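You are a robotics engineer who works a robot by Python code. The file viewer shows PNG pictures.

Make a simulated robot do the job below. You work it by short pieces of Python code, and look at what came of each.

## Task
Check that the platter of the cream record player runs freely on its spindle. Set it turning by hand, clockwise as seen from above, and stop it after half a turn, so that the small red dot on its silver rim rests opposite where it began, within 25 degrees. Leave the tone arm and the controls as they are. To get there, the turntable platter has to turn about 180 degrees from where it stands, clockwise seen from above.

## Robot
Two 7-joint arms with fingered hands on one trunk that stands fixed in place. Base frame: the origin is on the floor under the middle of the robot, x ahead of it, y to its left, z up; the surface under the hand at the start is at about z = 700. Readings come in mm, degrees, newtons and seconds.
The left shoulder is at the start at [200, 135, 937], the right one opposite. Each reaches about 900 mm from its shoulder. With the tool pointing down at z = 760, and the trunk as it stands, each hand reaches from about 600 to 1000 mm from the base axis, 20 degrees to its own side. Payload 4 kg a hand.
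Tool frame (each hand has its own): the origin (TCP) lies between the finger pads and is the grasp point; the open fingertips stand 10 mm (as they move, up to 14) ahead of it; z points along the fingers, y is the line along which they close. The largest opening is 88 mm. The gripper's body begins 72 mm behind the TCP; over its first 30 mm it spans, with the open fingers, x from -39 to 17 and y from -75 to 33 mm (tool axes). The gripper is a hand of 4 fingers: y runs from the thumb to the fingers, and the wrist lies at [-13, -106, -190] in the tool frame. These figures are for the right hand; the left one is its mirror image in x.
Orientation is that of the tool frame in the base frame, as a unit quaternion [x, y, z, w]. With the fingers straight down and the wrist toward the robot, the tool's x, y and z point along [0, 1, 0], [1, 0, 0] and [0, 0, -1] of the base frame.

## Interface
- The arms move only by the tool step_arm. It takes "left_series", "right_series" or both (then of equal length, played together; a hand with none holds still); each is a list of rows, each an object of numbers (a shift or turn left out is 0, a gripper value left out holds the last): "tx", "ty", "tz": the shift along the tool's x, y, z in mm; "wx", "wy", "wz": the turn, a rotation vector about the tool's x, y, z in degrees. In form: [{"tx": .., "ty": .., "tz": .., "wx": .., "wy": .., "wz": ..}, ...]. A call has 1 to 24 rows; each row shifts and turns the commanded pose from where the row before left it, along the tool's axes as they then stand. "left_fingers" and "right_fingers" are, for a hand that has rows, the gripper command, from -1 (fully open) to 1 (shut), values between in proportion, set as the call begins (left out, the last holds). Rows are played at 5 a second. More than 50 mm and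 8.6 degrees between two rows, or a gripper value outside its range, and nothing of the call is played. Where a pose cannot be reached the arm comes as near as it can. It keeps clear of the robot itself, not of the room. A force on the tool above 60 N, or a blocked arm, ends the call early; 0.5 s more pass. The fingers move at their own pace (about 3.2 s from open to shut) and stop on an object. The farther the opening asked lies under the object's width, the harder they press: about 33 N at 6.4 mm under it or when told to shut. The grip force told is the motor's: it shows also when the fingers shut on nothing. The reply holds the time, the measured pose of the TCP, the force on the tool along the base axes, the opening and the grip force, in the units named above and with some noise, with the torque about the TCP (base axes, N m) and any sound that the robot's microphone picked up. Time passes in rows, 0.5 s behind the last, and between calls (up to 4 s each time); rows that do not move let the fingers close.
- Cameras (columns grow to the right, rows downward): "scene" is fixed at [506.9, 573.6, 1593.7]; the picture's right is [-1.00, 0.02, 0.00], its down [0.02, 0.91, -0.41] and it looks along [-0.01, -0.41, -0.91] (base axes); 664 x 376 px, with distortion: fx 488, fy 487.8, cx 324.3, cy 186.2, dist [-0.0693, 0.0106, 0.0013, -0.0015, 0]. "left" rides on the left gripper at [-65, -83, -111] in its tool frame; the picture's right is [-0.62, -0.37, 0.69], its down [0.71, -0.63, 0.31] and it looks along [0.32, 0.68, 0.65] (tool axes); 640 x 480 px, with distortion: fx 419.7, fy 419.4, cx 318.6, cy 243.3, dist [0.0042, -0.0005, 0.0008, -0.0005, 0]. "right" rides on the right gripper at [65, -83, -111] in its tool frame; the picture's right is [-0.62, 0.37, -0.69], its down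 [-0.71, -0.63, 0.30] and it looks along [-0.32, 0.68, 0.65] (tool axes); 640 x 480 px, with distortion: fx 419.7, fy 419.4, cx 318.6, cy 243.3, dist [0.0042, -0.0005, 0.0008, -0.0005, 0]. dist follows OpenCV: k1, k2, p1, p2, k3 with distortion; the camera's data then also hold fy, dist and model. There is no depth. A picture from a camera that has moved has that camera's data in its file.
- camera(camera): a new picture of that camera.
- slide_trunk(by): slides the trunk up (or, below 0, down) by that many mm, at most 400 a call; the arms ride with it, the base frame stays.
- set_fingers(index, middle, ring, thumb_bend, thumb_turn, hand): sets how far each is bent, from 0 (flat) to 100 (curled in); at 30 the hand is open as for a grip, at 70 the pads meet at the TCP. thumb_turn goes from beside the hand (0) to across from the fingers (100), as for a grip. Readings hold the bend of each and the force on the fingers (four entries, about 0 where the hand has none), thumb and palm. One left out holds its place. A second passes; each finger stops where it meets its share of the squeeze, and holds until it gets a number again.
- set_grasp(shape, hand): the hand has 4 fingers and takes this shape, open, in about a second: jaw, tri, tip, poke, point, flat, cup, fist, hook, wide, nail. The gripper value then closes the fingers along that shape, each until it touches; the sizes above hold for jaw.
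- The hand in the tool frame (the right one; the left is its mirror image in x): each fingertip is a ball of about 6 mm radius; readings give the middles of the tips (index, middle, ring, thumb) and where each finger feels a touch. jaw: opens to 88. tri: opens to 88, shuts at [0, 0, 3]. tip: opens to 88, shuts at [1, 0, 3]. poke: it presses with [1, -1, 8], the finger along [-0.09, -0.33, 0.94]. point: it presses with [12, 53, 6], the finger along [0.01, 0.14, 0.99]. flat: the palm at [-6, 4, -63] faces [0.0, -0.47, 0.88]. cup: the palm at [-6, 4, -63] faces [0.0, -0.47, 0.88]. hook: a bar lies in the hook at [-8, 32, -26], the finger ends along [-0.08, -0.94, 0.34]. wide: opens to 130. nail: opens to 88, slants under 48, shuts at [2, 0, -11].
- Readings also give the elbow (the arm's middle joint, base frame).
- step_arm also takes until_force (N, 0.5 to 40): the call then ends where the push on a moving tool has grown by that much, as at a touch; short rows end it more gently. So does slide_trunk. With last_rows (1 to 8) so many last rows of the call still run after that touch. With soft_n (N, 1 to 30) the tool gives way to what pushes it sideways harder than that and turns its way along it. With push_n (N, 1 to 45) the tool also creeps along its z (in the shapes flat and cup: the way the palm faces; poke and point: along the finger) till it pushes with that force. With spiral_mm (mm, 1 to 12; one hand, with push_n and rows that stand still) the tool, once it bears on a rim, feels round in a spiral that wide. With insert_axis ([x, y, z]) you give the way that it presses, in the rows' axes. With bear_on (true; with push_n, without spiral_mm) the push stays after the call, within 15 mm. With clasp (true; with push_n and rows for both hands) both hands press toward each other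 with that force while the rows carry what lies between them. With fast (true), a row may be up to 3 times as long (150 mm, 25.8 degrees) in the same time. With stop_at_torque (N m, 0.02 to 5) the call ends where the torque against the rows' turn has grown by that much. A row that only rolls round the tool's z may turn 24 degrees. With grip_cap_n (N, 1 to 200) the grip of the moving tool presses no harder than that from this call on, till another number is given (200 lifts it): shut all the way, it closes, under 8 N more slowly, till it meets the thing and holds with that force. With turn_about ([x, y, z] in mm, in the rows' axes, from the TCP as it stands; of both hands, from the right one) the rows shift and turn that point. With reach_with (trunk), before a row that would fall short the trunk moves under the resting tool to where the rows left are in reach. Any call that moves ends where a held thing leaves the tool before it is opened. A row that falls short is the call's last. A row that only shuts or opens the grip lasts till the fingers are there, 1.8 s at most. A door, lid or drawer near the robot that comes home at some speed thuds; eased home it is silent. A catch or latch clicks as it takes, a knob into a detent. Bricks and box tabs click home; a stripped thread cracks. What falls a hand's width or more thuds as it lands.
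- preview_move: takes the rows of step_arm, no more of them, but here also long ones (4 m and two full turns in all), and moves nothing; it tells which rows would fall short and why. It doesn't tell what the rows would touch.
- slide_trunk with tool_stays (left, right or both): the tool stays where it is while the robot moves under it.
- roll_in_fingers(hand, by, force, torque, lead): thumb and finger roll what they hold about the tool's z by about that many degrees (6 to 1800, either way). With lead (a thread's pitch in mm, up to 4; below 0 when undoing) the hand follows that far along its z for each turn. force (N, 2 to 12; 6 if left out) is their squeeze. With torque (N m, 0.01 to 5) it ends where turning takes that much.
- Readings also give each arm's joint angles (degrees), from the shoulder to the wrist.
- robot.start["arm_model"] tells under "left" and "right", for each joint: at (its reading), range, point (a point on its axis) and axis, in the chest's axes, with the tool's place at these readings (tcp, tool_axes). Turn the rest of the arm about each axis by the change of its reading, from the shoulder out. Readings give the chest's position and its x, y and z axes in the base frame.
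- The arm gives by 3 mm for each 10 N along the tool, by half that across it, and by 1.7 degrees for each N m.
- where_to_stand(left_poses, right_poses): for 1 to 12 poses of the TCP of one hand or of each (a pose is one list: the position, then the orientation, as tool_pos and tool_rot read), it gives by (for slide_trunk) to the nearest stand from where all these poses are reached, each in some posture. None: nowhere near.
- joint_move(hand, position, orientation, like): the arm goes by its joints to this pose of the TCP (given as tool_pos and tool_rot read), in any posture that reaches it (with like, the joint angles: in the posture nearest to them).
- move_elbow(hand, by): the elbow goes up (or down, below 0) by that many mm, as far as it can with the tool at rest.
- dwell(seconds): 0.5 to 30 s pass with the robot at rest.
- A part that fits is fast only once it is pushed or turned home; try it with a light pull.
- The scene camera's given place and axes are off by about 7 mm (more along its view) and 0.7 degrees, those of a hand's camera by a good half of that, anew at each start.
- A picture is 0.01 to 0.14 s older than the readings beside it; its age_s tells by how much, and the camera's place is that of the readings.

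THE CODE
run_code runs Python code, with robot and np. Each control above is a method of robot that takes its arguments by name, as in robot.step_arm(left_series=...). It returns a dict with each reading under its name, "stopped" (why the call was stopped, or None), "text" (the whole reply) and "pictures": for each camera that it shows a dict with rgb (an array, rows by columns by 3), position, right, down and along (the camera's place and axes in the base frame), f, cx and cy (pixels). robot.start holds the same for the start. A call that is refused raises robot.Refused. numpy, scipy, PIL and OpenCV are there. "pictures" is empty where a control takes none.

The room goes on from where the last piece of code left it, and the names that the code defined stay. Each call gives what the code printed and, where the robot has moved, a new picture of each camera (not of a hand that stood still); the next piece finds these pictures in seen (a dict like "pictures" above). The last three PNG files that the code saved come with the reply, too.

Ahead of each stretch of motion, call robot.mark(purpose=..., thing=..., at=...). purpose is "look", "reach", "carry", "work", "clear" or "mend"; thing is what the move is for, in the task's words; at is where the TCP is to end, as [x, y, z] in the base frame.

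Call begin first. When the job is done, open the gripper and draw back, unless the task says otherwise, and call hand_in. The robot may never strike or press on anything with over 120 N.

Request:
begin()

```text
The code runs in /workdir/runs/start0.
clock: 0.0
left_tool_pos: [326.7, 514.0, 1027.9]
left_tool_rot: [0.707, 0.707, 0.0, 0.0]
left_force: [-0.4, -1.0, -0.4]
left_torque: [-0.01, 0.02, 0.02]
left_finger_gap: 87.7
left_gripper_force: 0.1
left_shape: jaw
left_bend: [30.0, 30.0, 30.0, 30.0, 97.0]
left_finger forces: [0.1, 0.0, 0.0, 0.0, 0.0, 0.0]
left_fingertips: [[-4.8, 48.9, 1.2], [9.6, 50.1, 3.0], [22.9, 49.7, -0.5], [0.3, -49.6, 1.8]]
left_joint angles: [83.0, 6.5, -4.6, 103.1, 39.5, 73.1, -100.3]
left_elbow: [206.9, 210.6, 1292.7]
right_tool_pos: [628.0, 115.5, 982.7]
right_tool_rot: [0.707, 0.707, 0.0, 0.001]
right_force: [-0.7, -0.5, -0.2]
right_torque: [-0.03, 0.01, 0.01]
right_finger_gap: 87.7
right_gripper_force: 0.0
right_shape: jaw
right_bend: [30.0, 30.0, 30.0, 30.0, 97.0]
right_finger forces: [0.0, 0.1, 0.0, 0.0, 0.0, 0.0]
right_fingertips: [[5.0, 48.9, 2.0], [-9.8, 49.7, 3.4], [-21.9, 50.6, -0.4], [0.0, -50.0, 1.4]]
right_joint angles: [-23.0, 10.2, 15.4, 107.2, -40.5, 39.1, 64.2]
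right_elbow: [286.3, -86.0, 1288.2]
trunk travel left (down, up): [-392.0, 378.0]
chest position: [201.3, 0.3, 936.5]
chest axes: [[1.0, 0.0, -0.0011], [0.0, 1.0, -0.0004], [0.0011, 0.0004, 1.0]]
at 0 s; pictures: scene, right, left
```

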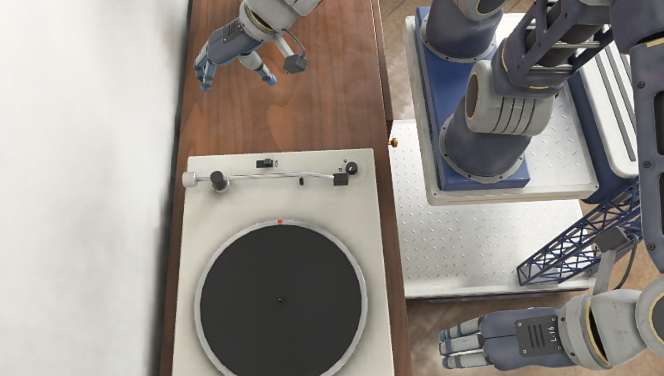

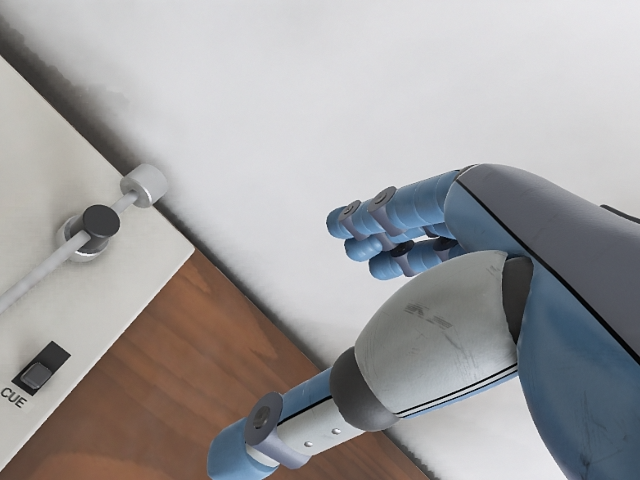

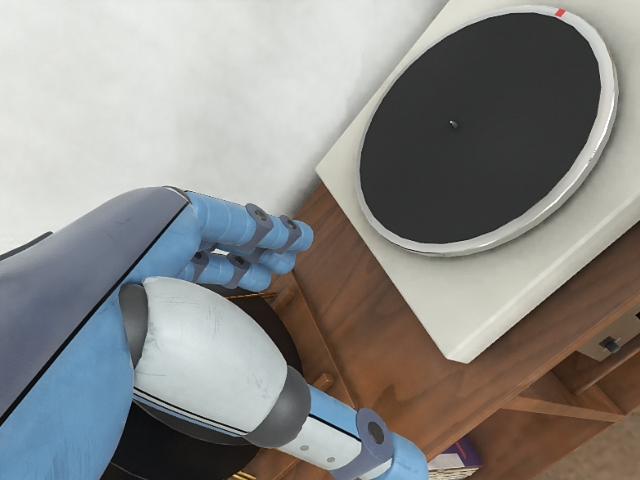

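```python
import cv2
from PIL import Image
S=robot.start
print(S.keys())
P=S['pictures']
for k,v in P.items():
    print(k,{a:(b if a!='rgb' else b.shape) for a,b in v.items()})
print(S['arm_model'])
def crop(im,x0,y0,x1,y1,s,name):
    Image.fromarray(im[y0:y1,x0:x1]).resize(((x1-x0)*s,(y1-y0)*s),Image.BICUBIC).save(name)
crop(P['scene']['rgb'],160,135,420,376,4,'a.png')
crop(P['left']['rgb'],300,0,640,380,3,'b.png')
```

```text
dict_keys(['stopped', 'text', 'clock', 'left_tool_pos', 'left_tool_rot', 'left_force', 'left_torque', 'left_finger_gap', 'left_gripper_force', 'left_shape', 'left_bend', 'left_finger forces', 'left_fingertips', 'left_joint angles', 'left_elbow', 'right_tool_pos', 'right_tool_rot', 'right_force', 'right_torque', 'right_finger_gap', 'right_gripper_force', 'right_shape', 'right_bend', 'right_finger forces', 'right_fingertips', 'right_joint angles', 'right_elbow', 'trunk travel left (down, up)', 'chest position', 'chest axes', 'pictures', 'arm_model'])
scene {'position': array([ 506.9,  573.6, 1593.7]), 'right': array([-0.9997,  0.0245,  0.    ]), 'down': array([ 0.0224,  0.9126, -0.4081]), 'along': array([-0.01  , -0.408 , -0.9129]), 'f': 488.0, 'cx': 324.3, 'cy': 186.2, 'fy': 487.8, 'dist': array([-0.0693,  0.0106,  0.0013, -0.0015,  0.    ]), 'model': 'radial', 'age_s': 0.135, 'rgb': (376, 664, 3)}
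right {'position': array([ 544. ,  182.5, 1094.2]), 'right': array([ 0.3696, -0.6189,  0.693 ]), 'down': array([-0.6293, -0.7155, -0.3034]), 'along': array([ 0.6836, -0.324 , -0.6539]), 'f': 419.7, 'cx': 318.6, 'cy': 243.3, 'fy': 419.4, 'dist': array([ 0.0042, -0.0005,  0.0008, -0.0005,  0.    ]), 'model': 'radial', 'age_s': 0.139, 'rgb': (480, 640, 3)}
left {'position': array([ 243.6,  448.4, 1138.8]), 'right': array([-0.3685, -0.6208, -0.692 ]), 'down': array([-0.6315,  0.7134, -0.3038]), 'along': array([ 0.6822,  0.3251, -0.655 ]), 'f': 419.7, 'cx': 318.6, 'cy': 243.3, 'fy': 419.4, 'dist': array([ 0.0042, -0.0005,  0.0008, -0.0005,  0.    ]), 'model': 'radial', 'age_s': 0.123, 'rgb': (480, 640, 3)}
{'left': {'at': [82.97, 6.5, -4.55, 103.06, 39.47, 73.13, -100.28], 'range': [[-124.0, 124.0], [-84.0, 118.0], [-147.0, 147.0], [2.0, 147.0], [-164.0, 164.0], [-115.0, 115.0], [-172.0, 172.0]], 'point': [[-0.8, 134.7, -149.5], [-1.0, 134.6, 0.5], [0.4, 146.7, 108.0], [5.2, 211.7, 354.5], [10.0, 320.3, 355.2], [18.3, 525.0, 282.6], [60.5, 525.0, 226.8]], 'axis': [[-0.0011, -0.0004, 1.0], [-0.9925, 0.1224, -0.001], [-0.0128, -0.1119, -0.9936], [-0.999, 0.0438, 0.0079], [-0.0386, -0.9418, 0.3341], [-0.7852, -0.1782, -0.5931], [-0.6026, -0.0004, 0.798]], 'slides': [False, False, False, False, False, False, False], 'tcp': [124.4, 512.5, 92.9], 'tool_axes': [[-0.0001, 1.0, 0.0004], [1.0, 0.0001, 0.001], [0.001, 0.0004, -1.0]]}, 'right': {'at': [-23.05, 10.16, 15.41, 107.22, -40.48, 39.14, 64.16], 'range': [[-124.0, 124.0], [-84.0, 118.0], [-147.0, 147.0], [2.0, 147.0], [-164.0, 164.0], [-115.0, 115.0], [-172.0, 172.0]], 'point': [[-0.8, -135.3, -149.6], [-1.0, -135.4, 0.4], [16.4, -128.0, 106.9], [85.6, -87.9, 349.0], [170.0, -20.6, 335.6], [319.3, 102.9, 237.2], [361.5, 102.9, 181.4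]], 'axis': [[0.0011, 0.0004, -1.0], [-0.3915, 0.9202, 0.0], [0.1613, 0.0686, 0.9845], [-0.6182, 0.7846, 0.0466], [0.6871, 0.5682, -0.4528], [-0.718, 0.4358, -0.5426], [0.603, 0.0002, -0.7978]], 'slides': [False, False, False, False, False, False, False], 'tcp': [425.5, 115.6, 47.6], 'tool_axes': [[-0.0001, 1.0, 0.0001], [1.0, 0.0001, 0.0015], [0.0015, 0.0001, -1.0]]}}
at 0 s; pictures: a.png, b.png
```

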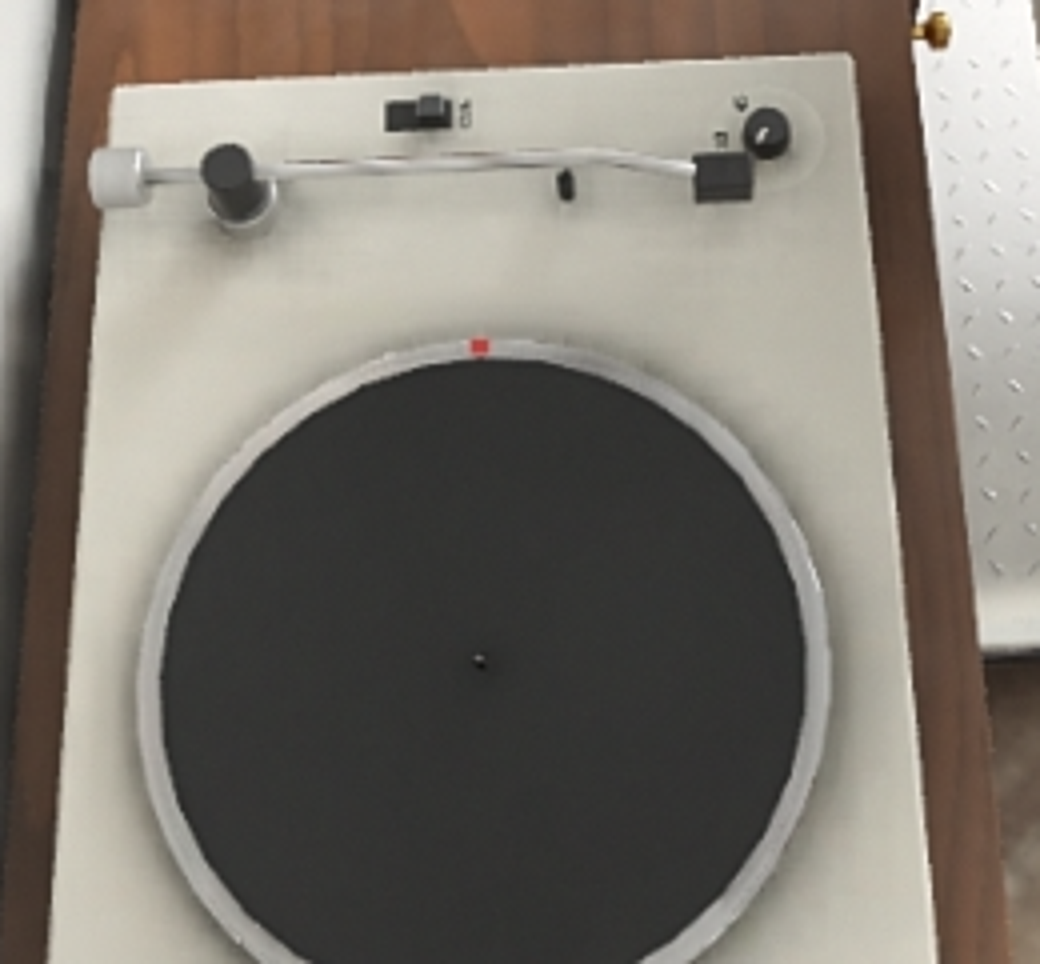

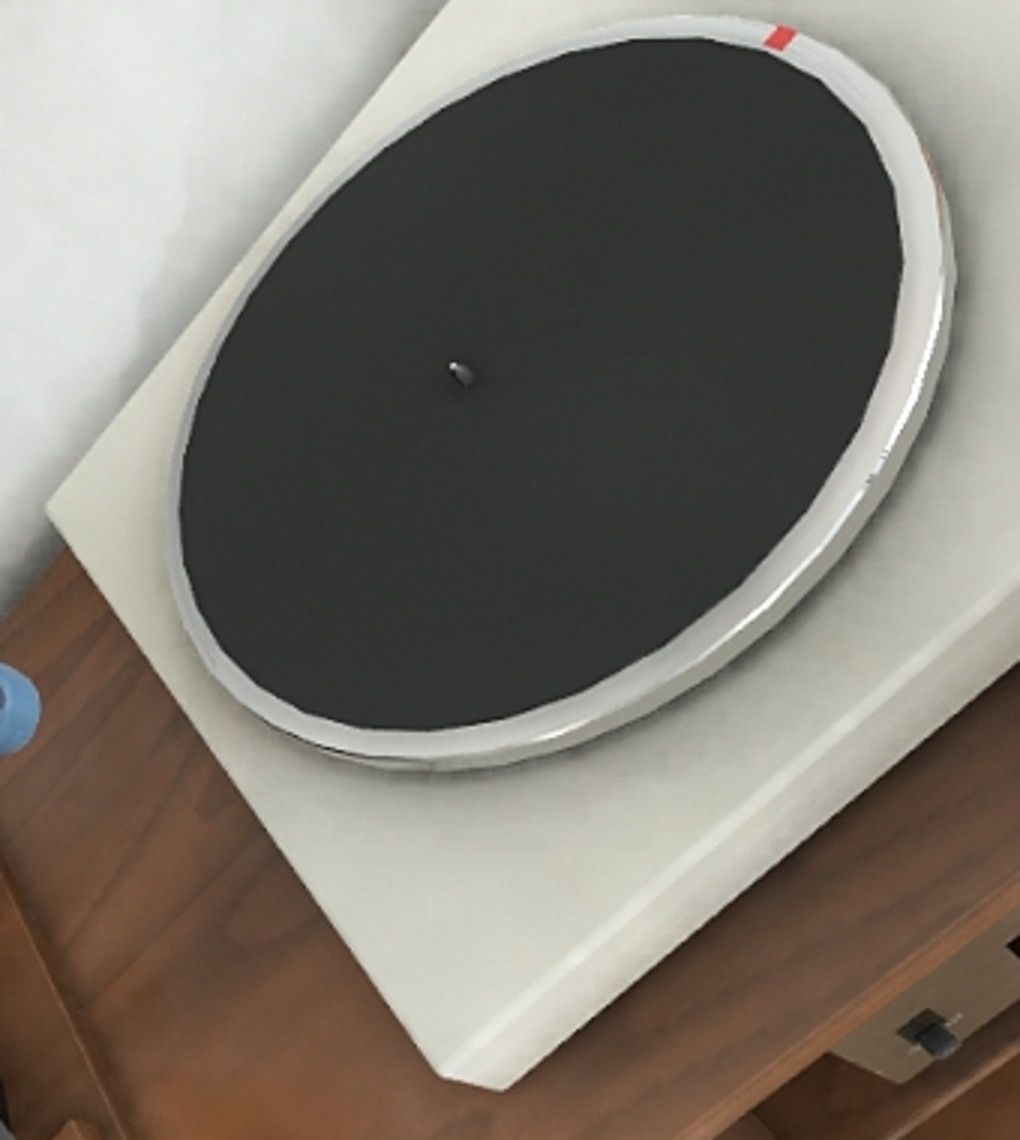

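```python
def ray(c,u,v):
    K=np.array([[c['f'],0,c['cx']],[0,c['fy'],c['cy']],[0,0,1.]])
    x,y=cv2.undistortPoints(np.array([[[u,v]]],float),K,np.array(c['dist']))[0,0]
    d=x*c['right']+y*c['down']+c['along']
    return np.array(c['position'],float),d/np.linalg.norm(d)
def tri(rs):
    A=np.zeros((3,3));b=np.zeros(3)
    for o,d in rs:
        M=np.eye(3)-np.outer(d,d);A+=M;b+=M@o
    p=np.linalg.solve(A,b)
    return p,[np.linalg.norm(np.cross(p-o,d)) for o,d in rs]
def onz(c,u,v,z):
    o,d=ray(c,u,v);return o+d*(z-o[2])/d[2]
def proj(c,p):
    K=np.array([[c['f'],0,c['cx']],[0,c['fy'],c['cy']],[0,0,1.]])
    q=np.array([c['right'],c['down'],c['along']])@(np.array(p,float)-c['position'])
    return cv2.projectPoints(q.reshape(1,1,3),np.zeros(3),np.zeros(3),K,np.array(c['dist']))[0].ravel()
sc,lc,rc=P['scene'],P['left'],P['right']
A=lambda x,y:(160+(x+.5)/4-.5,135+(y+.5)/4-.5)
B=lambda x,y:(300+(x+.5)/3-.5,(y+.5)/3-.5)
print('dot',tri([ray(sc,*A(479,346)),ray(lc,*B(780,38))]))
print('spindle tip',tri([ray(sc,*A(478,659)),ray(lc,*B(453,367))]))
print('corner',tri([ray(sc,*A(114,88)),ray(rc,194,248)]))
print('pivot top',tri([ray(sc,*A(226,165)),ray(rc,101,220)]))
from scipy.optimize import least_squares
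def contour(c,seed):
    g=cv2.cvtColor(c['rgb'],cv2.COLOR_RGB2GRAY)
    m=(g<110).astype(np.uint8)
    n,l=cv2.connectedComponents(m)
    m=(l==l[seed[1],seed[0]]).astype(np.uint8)
    cs,_=cv2.findContours(m,cv2.RETR_EXTERNAL,cv2.CHAIN_APPROX_NONE)
    cs=max(cs,key=len)[:,0]
    return cs[(cs[:,1]<g.shape[0]-2)&(cs[:,1]>1)]
def fit(c,pts,z):
    q=np.array([onz(c,u,v,z)[:2] for u,v in pts])
    r=least_squares(lambda p:np.linalg.norm(q-p[:2],axis=1)-p[2],[*q.mean(0),140])
    return r.x.round(1),r.fun.std().round(2)
cs=contour(sc,(260,280));cl=contour(lc,(500,100))
for z in range(740,820,10):
    print(z,fit(sc,cs[::3],z),fit(lc,cl[::3],z))
```

```text
dot (array([579.56435813, 274.17407927, 775.50604215]), [np.float64(0.1000241222600447), np.float64(0.10002412226013042)])
spindle tip (array([577.24138793, 414.8812617 , 788.91864172]), [np.float64(0.6982863076215635), np.float64(0.6982863076215702)])
corner (array([763.16209251, 126.64402247, 755.82441556]), [np.float64(3.362061607584095), np.float64(3.3620616075840726)])
pivot top (array([694.06072057, 194.27810466, 805.31873177]), [np.float64(2.926959505445606), np.float64(2.926959505445645)])
740 (array([579.2, 408.1, 140.1]), np.float64(0.58)) (array([613.2, 410. , 146. ]), np.float64(0.46))
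750 (array([578.3, 410. , 138.5]), np.float64(0.58)) (array([603.9, 411. , 142.3]), np.float64(0.45))
760 (array([577.5, 412. , 136.8]), np.float64(0.57)) (array([594.6, 411.9, 138.7]), np.float64(0.44))
770 (array([576.6, 413.9, 135.2]), np.float64(0.56)) (array([585.4, 412.9, 135. ]), np.float64(0.42))
780 (array([575.8, 415.8, 133.5]), np.float64(0.56)) (array([576.1, 413.8, 131.4]), np.float64(0.41))
790 (array([574.9, 417.8, 131.9]), np.float64(0.55)) (array([566.8, 414.8, 127.7]), np.float64(0.4))
800 (array([574.1, 419.7, 130.3]), np.float64(0.54)) (array([557.6, 415.8, 124. ]), np.float64(0.39))
810 (array([573.2, 421.7, 128.6]), np.float64(0.54)) (array([548.3, 416.7, 120.4]), np.float64(0.38))
at 0 s; pictures: none, as the robot has not moved
```

```python
from scipy.spatial.transform import Rotation as Rot
C=np.array([577.,415.]);ZM=778.;RAD=90.;A0=205.
Rt=np.array([[0,1,0],[1,0,0],[0,0,-1.]]).T
def rows_from(p0,pts):
    out=[];p=np.array(p0,float)
    for q in pts:
        d=Rt.T@(np.array(q)-p);p=np.array(q,float)
        out.append(dict(tx=float(d[0]),ty=float(d[1]),tz=float(d[2])))
    return out
def arcp(a,z):return np.array([C[0]+RAD*np.cos(np.radians(a))+1,C[1]+RAD*np.sin(np.radians(a))+1,z])
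p0=np.array(S['left_tool_pos'])
pts=[arcp(A0,ZM+28),arcp(A0,ZM+8)]+[arcp(A0-15*i,ZM+8) for i in range(1,13)]+[arcp(A0-180,ZM+60),[480,470,950]]
print(robot.preview_move(left_series=rows_from(p0,pts))['text'])
print('wall foot',onz(sc,165,330,700),onz(sc,180,150,700))
```

```text
every row is in reach
left fingertips at the last pose, as now bent (base frame): [[528.0, 464.0, 949.0], [529.0, 478.0, 948.0], [529.0, 492.0, 951.0], [429.0, 469.0, 950.0]]
wall foot [788.97357465 449.06276267 700.        ] [796.05143565  83.89357561 700.        ]
at 0 s; pictures: scene
```

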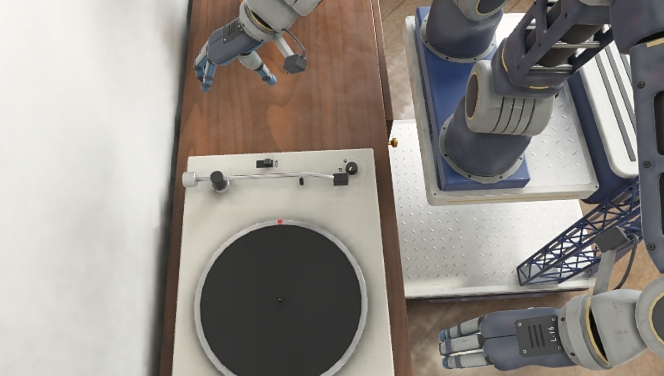

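```python
def show(r,keys=('clock','stopped','left_tool_pos','left_tool_rot','left_force','left_finger forces','left_fingertips','left_joint angles','left_elbow')):
    for k in keys:print(k,r.get(k))
robot.mark(purpose='reach',thing='turntable platter',at=arcp(A0,ZM+8).tolist())
r=robot.set_grasp(shape='poke',hand='left')
p0=np.array(r['left_tool_pos']);p1=arcp(A0,ZM+28)
ctrl=p1+[0,0,110]
N=14
ts=[(1-np.cos(np.pi*i/N))/2 for i in range(1,N+1)]
pts=[(1-t)**2*p0+2*t*(1-t)*ctrl+t*t*p1 for t in ts]
print(np.linalg.norm(np.diff([p0]+pts,axis=0),axis=1).round())
r=robot.step_arm(left_series=rows_from(p0,pts))
print(r['text'])
```

```text
[ 6. 18. 27. 34. 38. 39. 37. 33. 28. 23. 18. 13.  8.  3.]
clock: 5.3
left_tool_pos: [495.4, 377.3, 807.5]
left_tool_rot: [0.707, 0.707, 0.0, 0.0]
left_force: [0.5, -0.5, 0.1]
left_torque: [0.01, 0.02, 0.01]
left_finger_gap: 0.0
left_gripper_force: 0.0
left_shape: poke
left_bend: [71.0, 93.0, 95.0, 100.0, 100.0]
left_finger forces: [0.0, 0.0, 0.1, 0.1, 0.0, 0.0]
left_fingertips: [[-2.0, 0.7, 2.3], [6.8, -3.5, -39.5], [21.1, -6.1, -45.5], [-5.6, -2.3, -35.3]]
left_joint angles: [65.7, 18.1, 13.5, 136.5, 85.0, 24.9, -132.8]
left_elbow: [267.8, 265.7, 1269.8]
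right_tool_pos: [628.0, 115.4, 982.8]
right_tool_rot: [0.707, 0.707, -0.001, 0.001]
right_force: [0.8, -0.5, -0.2]
right_torque: [0.0, 0.0, -0.03]
right_finger_gap: 87.8
right_gripper_force: 0.0
right_shape: jaw
right_bend: [30.0, 30.0, 30.0, 30.0, 97.0]
right_finger forces: [0.1, 0.1, 0.0, 0.1, 0.1, 0.0]
right_fingertips: [[5.0, 48.9, 2.0], [-9.8, 49.7, 3.4], [-21.9, 50.6, -0.4], [0.0, -50.0, 1.4]]
right_joint angles: [-23.0, 10.2, 15.4, 107.2, -40.4, 39.2, 64.1]
right_elbow: [286.3, -86.0, 1288.2]
left joints allow a turn about the tool's z of: [200.0, -20.0]
trunk travel left (down, up): [-392.0, 378.0]
chest position: [201.4, 0.3, 936.5]
chest axes: [[1.0, 0.0, -0.0012], [0.0, 1.0, -0.0004], [0.0012, 0.0004, 1.0]]
at 5 s; pictures: scene, left
```

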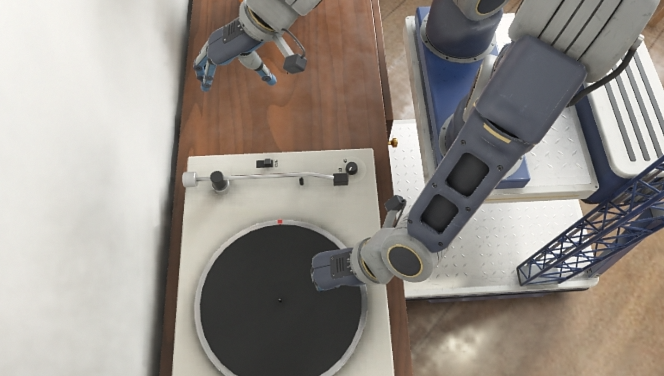

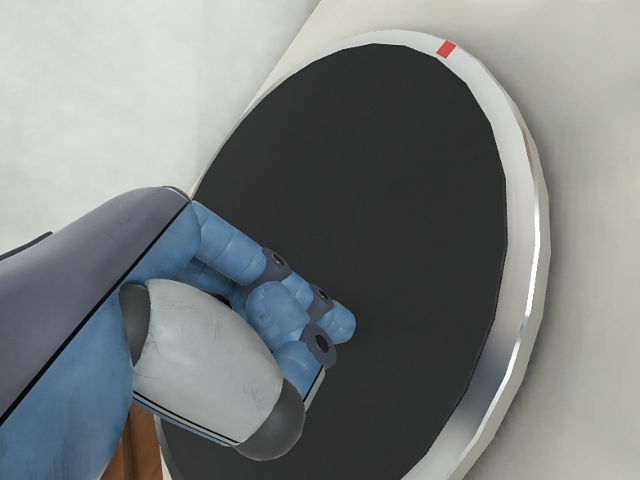

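```python
l2=seen['left']
print('dot',tri([ray(sc,*A(479,346)),ray(lc,*B(780,38)),ray(l2,446,49)]))
c2=contour(l2,(420,200));c2=c2[(c2[:,0]>380)|(c2[:,1]<170)]
for z in (772,775,778,781):print(z,fit(l2,c2[::3],z))
r=robot.step_arm(left_series=[dict(tz=4)]*3+[dict(tz=1.5)]*12,until_force=2.5)
print(r['text'])
```

```text
dot (array([579.41229895, 274.46522947, 776.25754402]), [np.float64(0.13499028299980567), np.float64(0.4138909938288251), np.float64(0.3365089137443094)])
772 (array([584.8, 418.1, 138.5]), np.float64(2.57))
775 (array([581.3, 416. , 135.6]), np.float64(2.52))
778 (array([577.7, 413.8, 132.8]), np.float64(2.47))
781 (array([574.2, 411.6, 129.9]), np.float64(2.41))
clock: 7.9
left_tool_pos: [495.4, 377.4, 787.7]
left_tool_rot: [0.707, 0.707, -0.001, 0.001]
left_force: [-0.4, 0.8, 2.5]
left_torque: [-0.01, -0.04, 0.0]
left_finger_gap: 0.0
left_gripper_force: 0.0
left_shape: poke
left_bend: [71.0, 93.0, 95.0, 100.0, 100.0]
left_finger forces: [1.9, 0.0, 0.1, 0.0, 0.0, 0.0]
left_fingertips: [[-2.2, 0.8, 2.9], [6.8, -3.5, -39.5], [21.1, -6.1, -45.5], [-5.6, -2.3, -35.3]]
left_touch: [[-4.4, 4.5, 8.6], -, -, -]
left_joint angles: [67.5, 21.6, 15.6, 137.1, 93.0, 23.5, -142.3]
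left_elbow: [271.4, 283.1, 1259.7]
right_tool_pos: [628.2, 115.3, 982.6]
right_tool_rot: [0.707, 0.707, -0.001, 0.001]
right_force: [-0.3, 0.6, -0.8]
right_torque: [-0.03, 0.02, 0.01]
right_finger_gap: 87.8
right_gripper_force: 0.1
right_shape: jaw
right_bend: [30.0, 30.0, 30.0, 30.0, 97.0]
right_finger forces: [0.1, 0.1, 0.1, 0.0, 0.0, 0.0]
right_fingertips: [[5.0, 48.9, 2.0], [-9.8, 49.7, 3.4], [-21.9, 50.6, -0.4], [0.0, -50.0, 1.4]]
right_joint angles: [-23.0, 10.2, 15.4, 107.2, -40.4, 39.2, 64.1]
right_elbow: [286.3, -86.0, 1288.2]
left joints allow a turn about the tool's z of: [200.0, -30.0]
trunk travel left (down, up): [-392.0, 378.0]
chest position: [201.4, 0.3, 936.8]
chest axes: [[1.0, 0.0, -0.0012], [0.0, 1.0, -0.0004], [0.0012, 0.0004, 1.0]]
stopped in row 10 (left hand): the force on the tool changed by as much as was asked; the commanded pose now lies on the row's line, as far along as the tool got
at 8 s; pictures: scene, left
```

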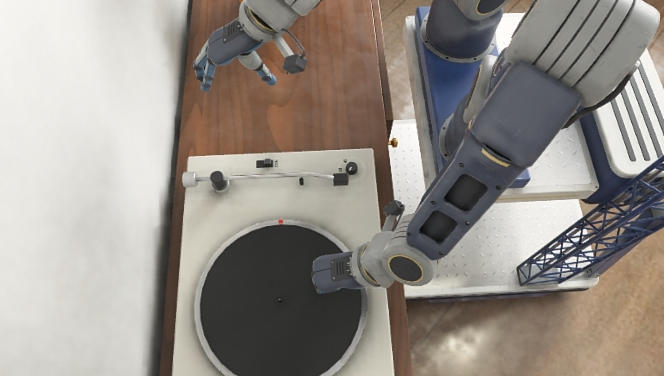

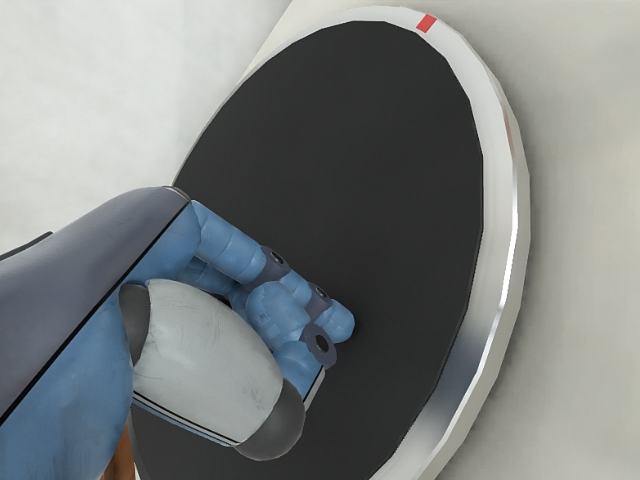

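```python
C=np.array([577.3,414.5])
p0=np.array(r['left_tool_pos']);off=np.array([2.,-3.])
v=p0[:2]+off-C;rad=np.linalg.norm(v);a0=np.arctan2(v[1],v[0])
N=22
an=[a0-np.pi*(1-np.cos(np.pi*i/N))/2 for i in range(1,N+1)]
pts=[np.array([*(C+rad*np.array([np.cos(a),np.sin(a)])-off),p0[2]]) for a in an]
pts+=[pts[-1]]*2
robot.mark(purpose='work',thing='turntable platter',at=pts[-1].tolist())
r=robot.step_arm(left_series=rows_from(p0,pts),push_n=3)
print(rad,np.degrees(a0),pts[-1]);print(r['text'])
```

```text
89.39809841378059 -153.34896222487552 [655.2 457.6 787.7]
clock: 13.1
left_tool_pos: [655.0, 458.4, 787.0]
left_tool_rot: [0.707, 0.707, -0.001, 0.001]
left_force: [0.8, 0.0, 1.7]
left_mean force: [0.84, 0.35, 3.42]
left_torque: [0.0, -0.01, 0.02]
left_finger_gap: 0.0
left_gripper_force: 0.1
left_shape: poke
left_bend: [71.0, 93.0, 95.0, 100.0, 100.0]
left_finger forces: [2.2, 0.0, 0.0, 0.1, 0.1, 0.0]
left_fingertips: [[-2.2, 0.8, 2.9], [6.8, -3.5, -39.5], [21.1, -6.1, -45.5], [-5.5, -2.5, -35.0]]
left_touch: [[-4.0, 4.7, 8.7], -, -, -]
left_joint angles: [48.3, 37.9, 5.9, 102.3, 61.8, 24.4, -98.7]
left_elbow: [369.3, 319.1, 1198.3]
right_tool_pos: [628.0, 115.4, 983.0]
right_tool_rot: [0.707, 0.707, -0.001, 0.001]
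right_force: [-0.5, 1.2, -1.3]
right_mean force: [0.15, 0.27, -0.22]
right_torque: [0.02, -0.01, 0.0]
right_finger_gap: 87.8
right_gripper_force: 0.1
right_shape: jaw
right_bend: [30.0, 30.0, 30.0, 30.0, 97.0]
right_finger forces: [0.1, 0.0, 0.0, 0.0, 0.0, 0.1]
right_fingertips: [[5.0, 48.9, 2.0], [-9.8, 49.7, 3.4], [-21.9, 50.6, -0.4], [0.0, -50.0, 1.4]]
right_joint angles: [-23.0, 10.1, 15.4, 107.2, -40.4, 39.2, 64.1]
right_elbow: [286.3, -86.0, 1288.2]
left joints allow a turn about the tool's z of: [150.0, -360.0]
trunk travel left (down, up): [-392.0, 378.0]
chest position: [201.5, 0.3, 936.8]
chest axes: [[1.0, 0.0, -0.0013], [0.0, 1.0, -0.0004], [0.0013, 0.0004, 1.0]]
at 13 s; pictures: scene, left
```

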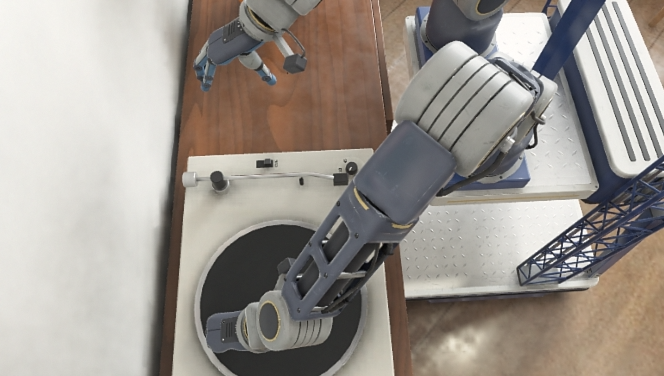

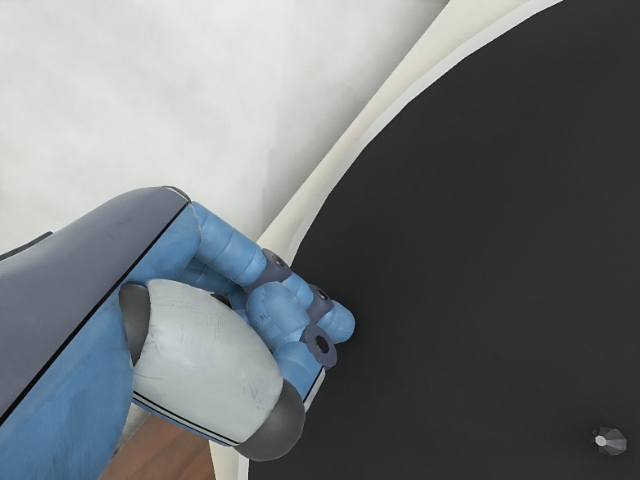

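```python
s3=seen['scene']
for a in range(50,135,10):print(a,proj(s3,[C[0]+140*np.cos(np.radians(a)),C[1]+140*np.sin(np.radians(a)),776]).round())
crop(s3['rgb'],160,135,420,376,4,'a.png')
# where the left camera would see the dot from candidate rest poses
for q in ([327,514,1028],[400,540,950],[420,560,920],[450,560,930]):
    c=dict(lc);c['position']=lc['position']+np.array(q)-np.array(S['left_tool_pos'])
    print(q,[proj(c,[C[0]+140*np.cos(np.radians(a)),C[1]+140*np.sin(np.radians(a)),776]).round() for a in (65,91,115)],proj(c,[*C,779]).round())
```

```text
50 [222. 369.]
60 [235. 378.]
70 [248. 385.]
80 [263. 389.]
90 [279. 390.]
100 [294. 388.]
110 [309. 383.]
120 [323. 376.]
130 [336. 366.]
[327, 514, 1028] [array([357., 187.]), array([372., 224.]), array([404., 246.])] [455. 127.]
[400, 540, 950] [array([356., 177.]), array([375., 223.]), array([417., 252.])] [485.  95.]
[420, 560, 920] [array([359., 158.]), array([380., 207.]), array([429., 239.])] [506.  60.]
[450, 560, 930] [array([380., 180.]), array([406., 233.]), array([460., 270.])] [541.  83.]
at 13 s; pictures: a.png
```

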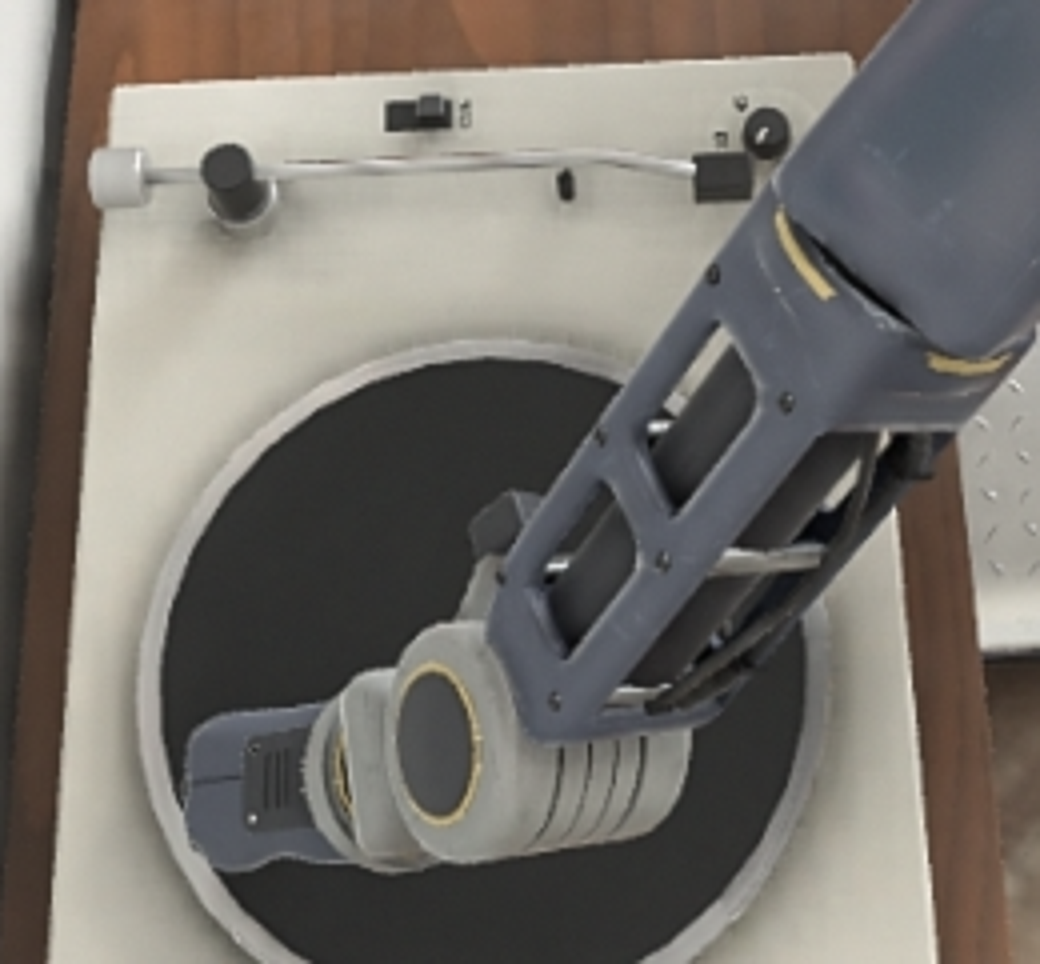

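```python
p0=np.array(r['left_tool_pos']);p1=np.array([420.,540.,940.])
robot.mark(purpose='clear',thing='turntable platter',at=p1.tolist())
pts=[p0+[0,0,h] for h in (0.7,1.6,3,7,15,28)]
q0=pts[-1];ctrl=q0+[0,0,90];N=12
ts=[0.09,0.19,0.3,0.41,0.52,0.62,0.715,0.8,0.875,0.935,0.98,1]
pts+=[(1-t)**2*q0+2*t*(1-t)*ctrl+t*t*p1 for t in ts]
print(np.linalg.norm(np.diff([p0]+pts,axis=0),axis=1).round())
r=robot.step_arm(left_series=rows_from(p0,pts))
show(r)
```

```text
[ 1.  1.  1.  4.  8. 13. 16. 18. 22. 25. 29. 31. 33. 33. 32. 27. 22. 10.]
clock 17.2
stopped None
left_tool_pos [420.4, 539.9, 939.8]
left_tool_rot [0.707, 0.707, 0.0, 0.0]
left_force [0.8, 0.0, -0.4]
left_finger forces [0.1, 0.0, 0.0, 0.1, 0.0, 0.0]
left_fingertips [[-1.6, 0.4, 2.7], [6.8, -3.5, -39.5], [21.1, -6.1, -45.5], [-5.5, -2.5, -35.0]]
left_joint angles [67.1, 17.5, -9.4, 105.2, 47.4, 57.6, -102.3]
left_elbow [251.8, 267.4, 1269.0]
at 17 s; pictures: scene, left
```

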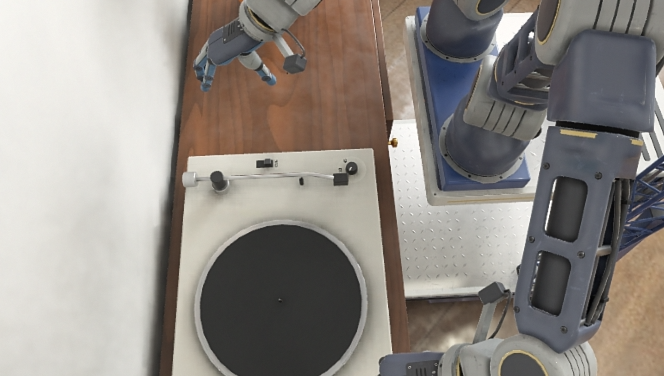

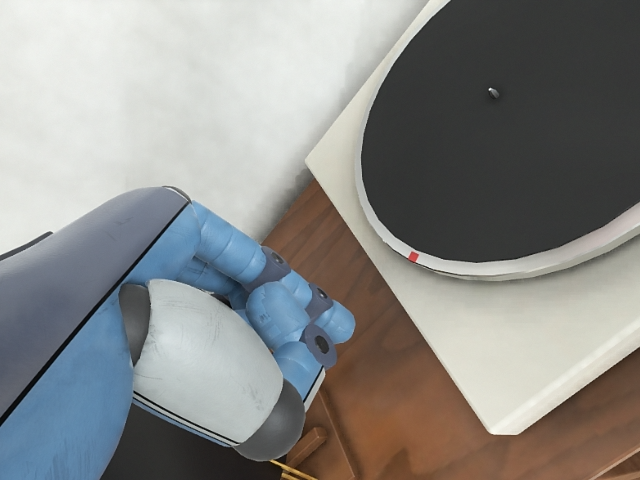

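```python
def dotang(c):
    im=c['rgb'].astype(int)
    m=((im[...,0]>160)&(im[...,0]-im[...,1]>90)&(abs(im[...,1]-im[...,2])<25)).astype(np.uint8)
    n,l,st,ce=cv2.connectedComponentsWithStats(m);i=1+np.argmax(st[1:,4])
    p=onz(c,*ce[i],776.5);return ce[i].round(1),p.round(1),np.degrees(np.arctan2(p[1]-C[1],p[0]-C[0]))
print(dotang(lc));print(dotang(seen['left']))
robot.dwell(seconds=2)
q=robot.camera(camera='left');d=dotang(q['pictures']['left']);print(d,q.get('clock'),'turned cw',(dotang(lc)[2]-d[2])%360)
crop(seen['scene']['rgb'],160,135,420,376,4,'a.png')
```

```text
(array([559.7,  12.2]), array([578.7, 274.6, 776.5]), np.float64(-89.4180073239048))
(array([413. , 256.6]), array([529. , 542.7, 776.5]), np.float64(110.6321147266129))
(array([412.5, 256.3]), array([529.6, 543. , 776.5]), np.float64(110.37761418599837)) None turned cw 160.20437849009681
at 19 s; pictures: scene, a.png
```

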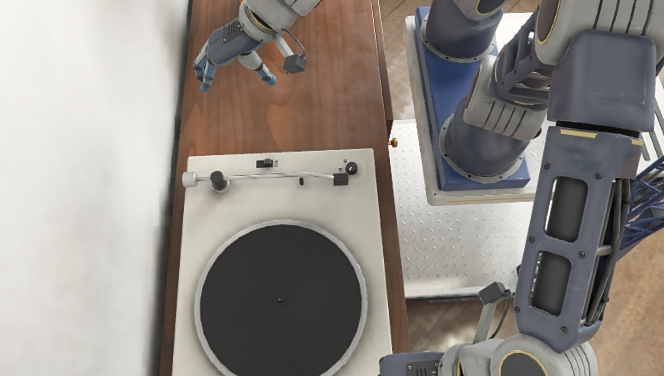

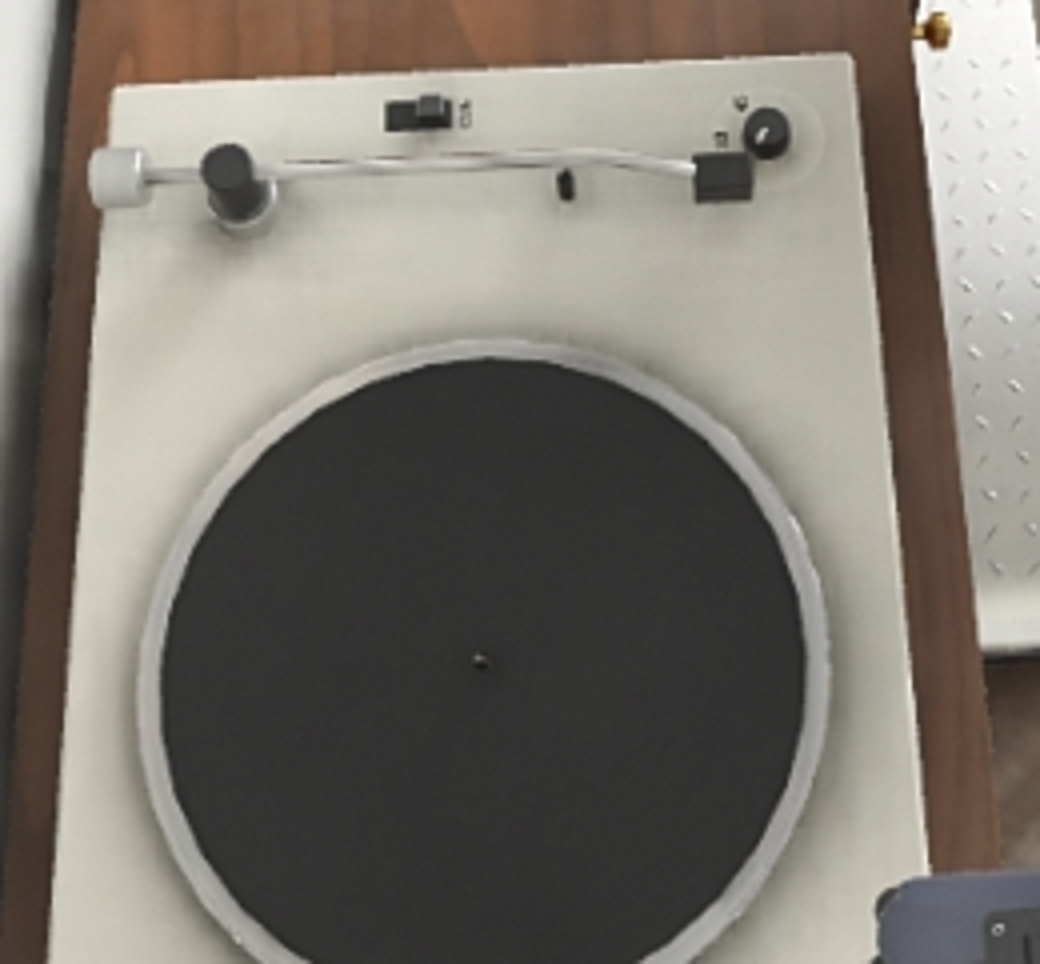

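```python
l4=robot.camera(camera='left')['pictures']['left']
for z in (776,779,782):
    out=[]
    for c,seed in ((lc,(500,100)),(l4,(500,160))):
        k=contour(c,seed);k=k[k[:,0]<637]
        f,s=fit(c,k[::2],z)
        p=onz(c,*dotang(c)[0],z-2.5)
        out.append(np.degrees(np.arctan2(p[1]-f[1],p[0]-f[0])));print(z,f,s,np.linalg.norm(p[:2]-f[:2]).round(1),out[-1].round(1))
    print('turn',(out[0]-out[1])%360)
print(dotang(l4))
print('plinth corner',onz(lc,315.5,170,757),onz(l4,305,160,757))
crop(l4['rgb'],300,0,640,380,3,'b.png')
```

```text
776 [579.8 413.4 132.8] 0.42 140.2 -89.3
776 [579.2 413.3 132.3] 0.34 138.8 110.0
turn 160.68398938236209
779 [577.  413.7 131.7] 0.42 139.1 -89.3
779 [576.6 414.  130.8] 0.34 137.2 110.0
turn 160.67897768592053
782 [574.2 414.  130.6] 0.42 137.9 -89.3
782 [573.9 414.7 129.4] 0.34 135.7 110.0
turn 160.71342668881005
(array([412.5, 256.2]), array([529.6, 543. , 776.5]), np.float64(110.36714761109236))
plinth corner [752.41141528 579.52349192 757.        ] [754.28221129 577.14675001 757.        ]
at 19 s; pictures: b.png
```

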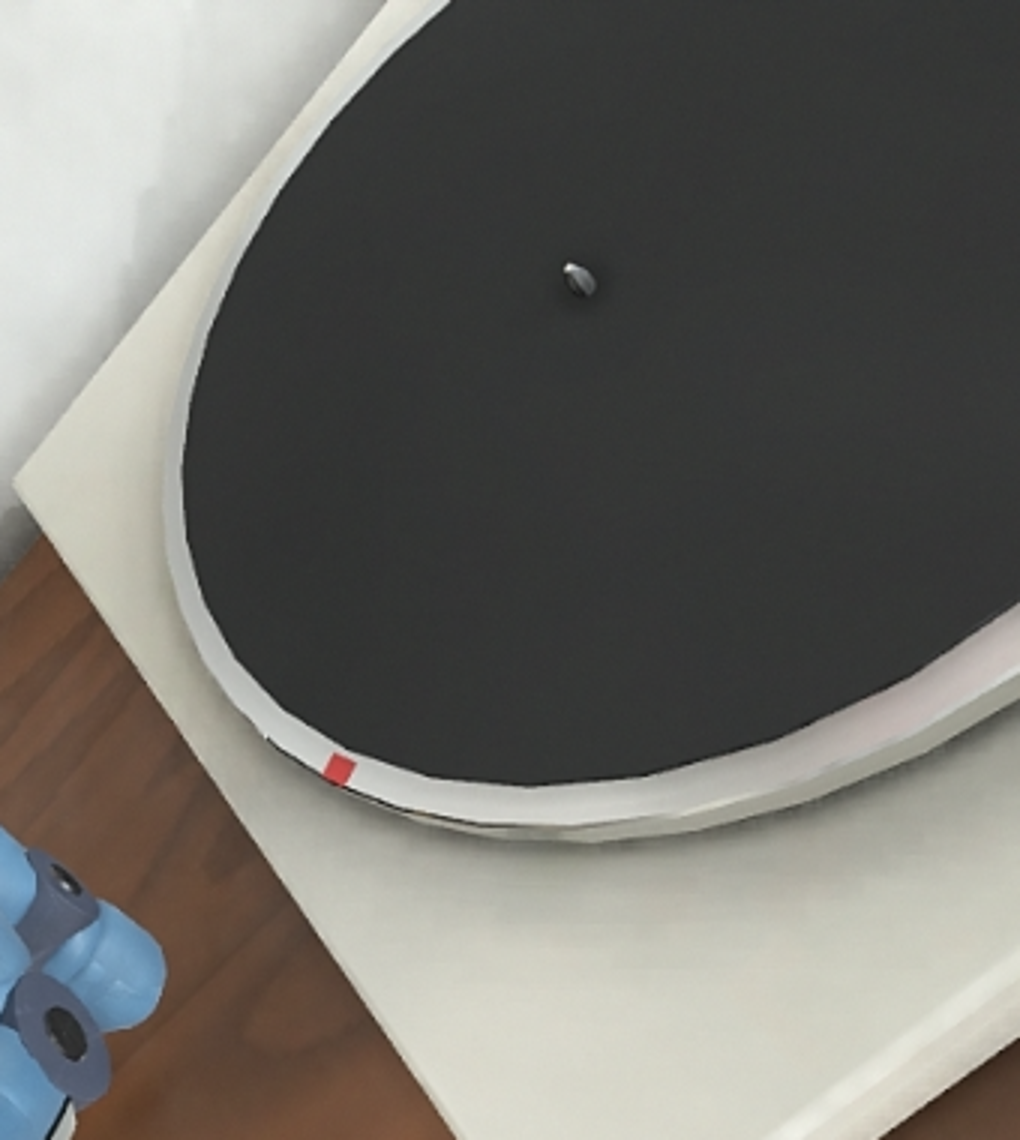

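```python
robot.mark(purpose='clear',thing='turntable platter',at=[420,540,940])
r=robot.set_grasp(shape='jaw',hand='left')
print(r['clock'],r['left_finger_gap'],dotang(robot.camera(camera='left')['pictures']['left']))
```

```text
20.1 77.5 (array([412.3, 256.2]), array([529.7, 543.2, 776.5]), np.float64(110.29253969052066))
at 20 s; pictures: scene, left
```

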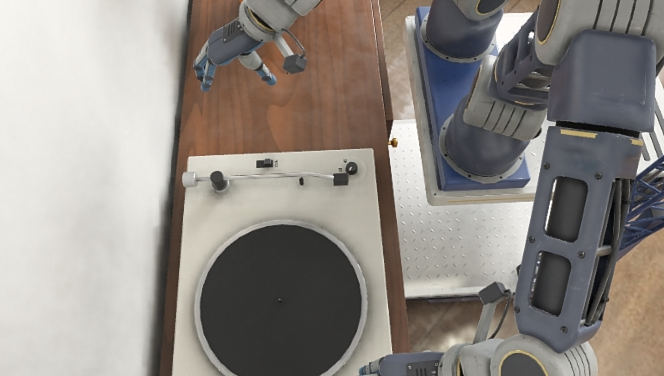

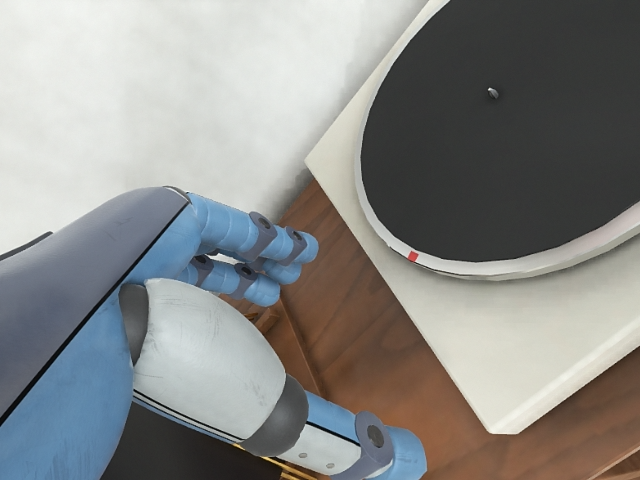

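Request:
hand_in()

```text
Handed in.
```

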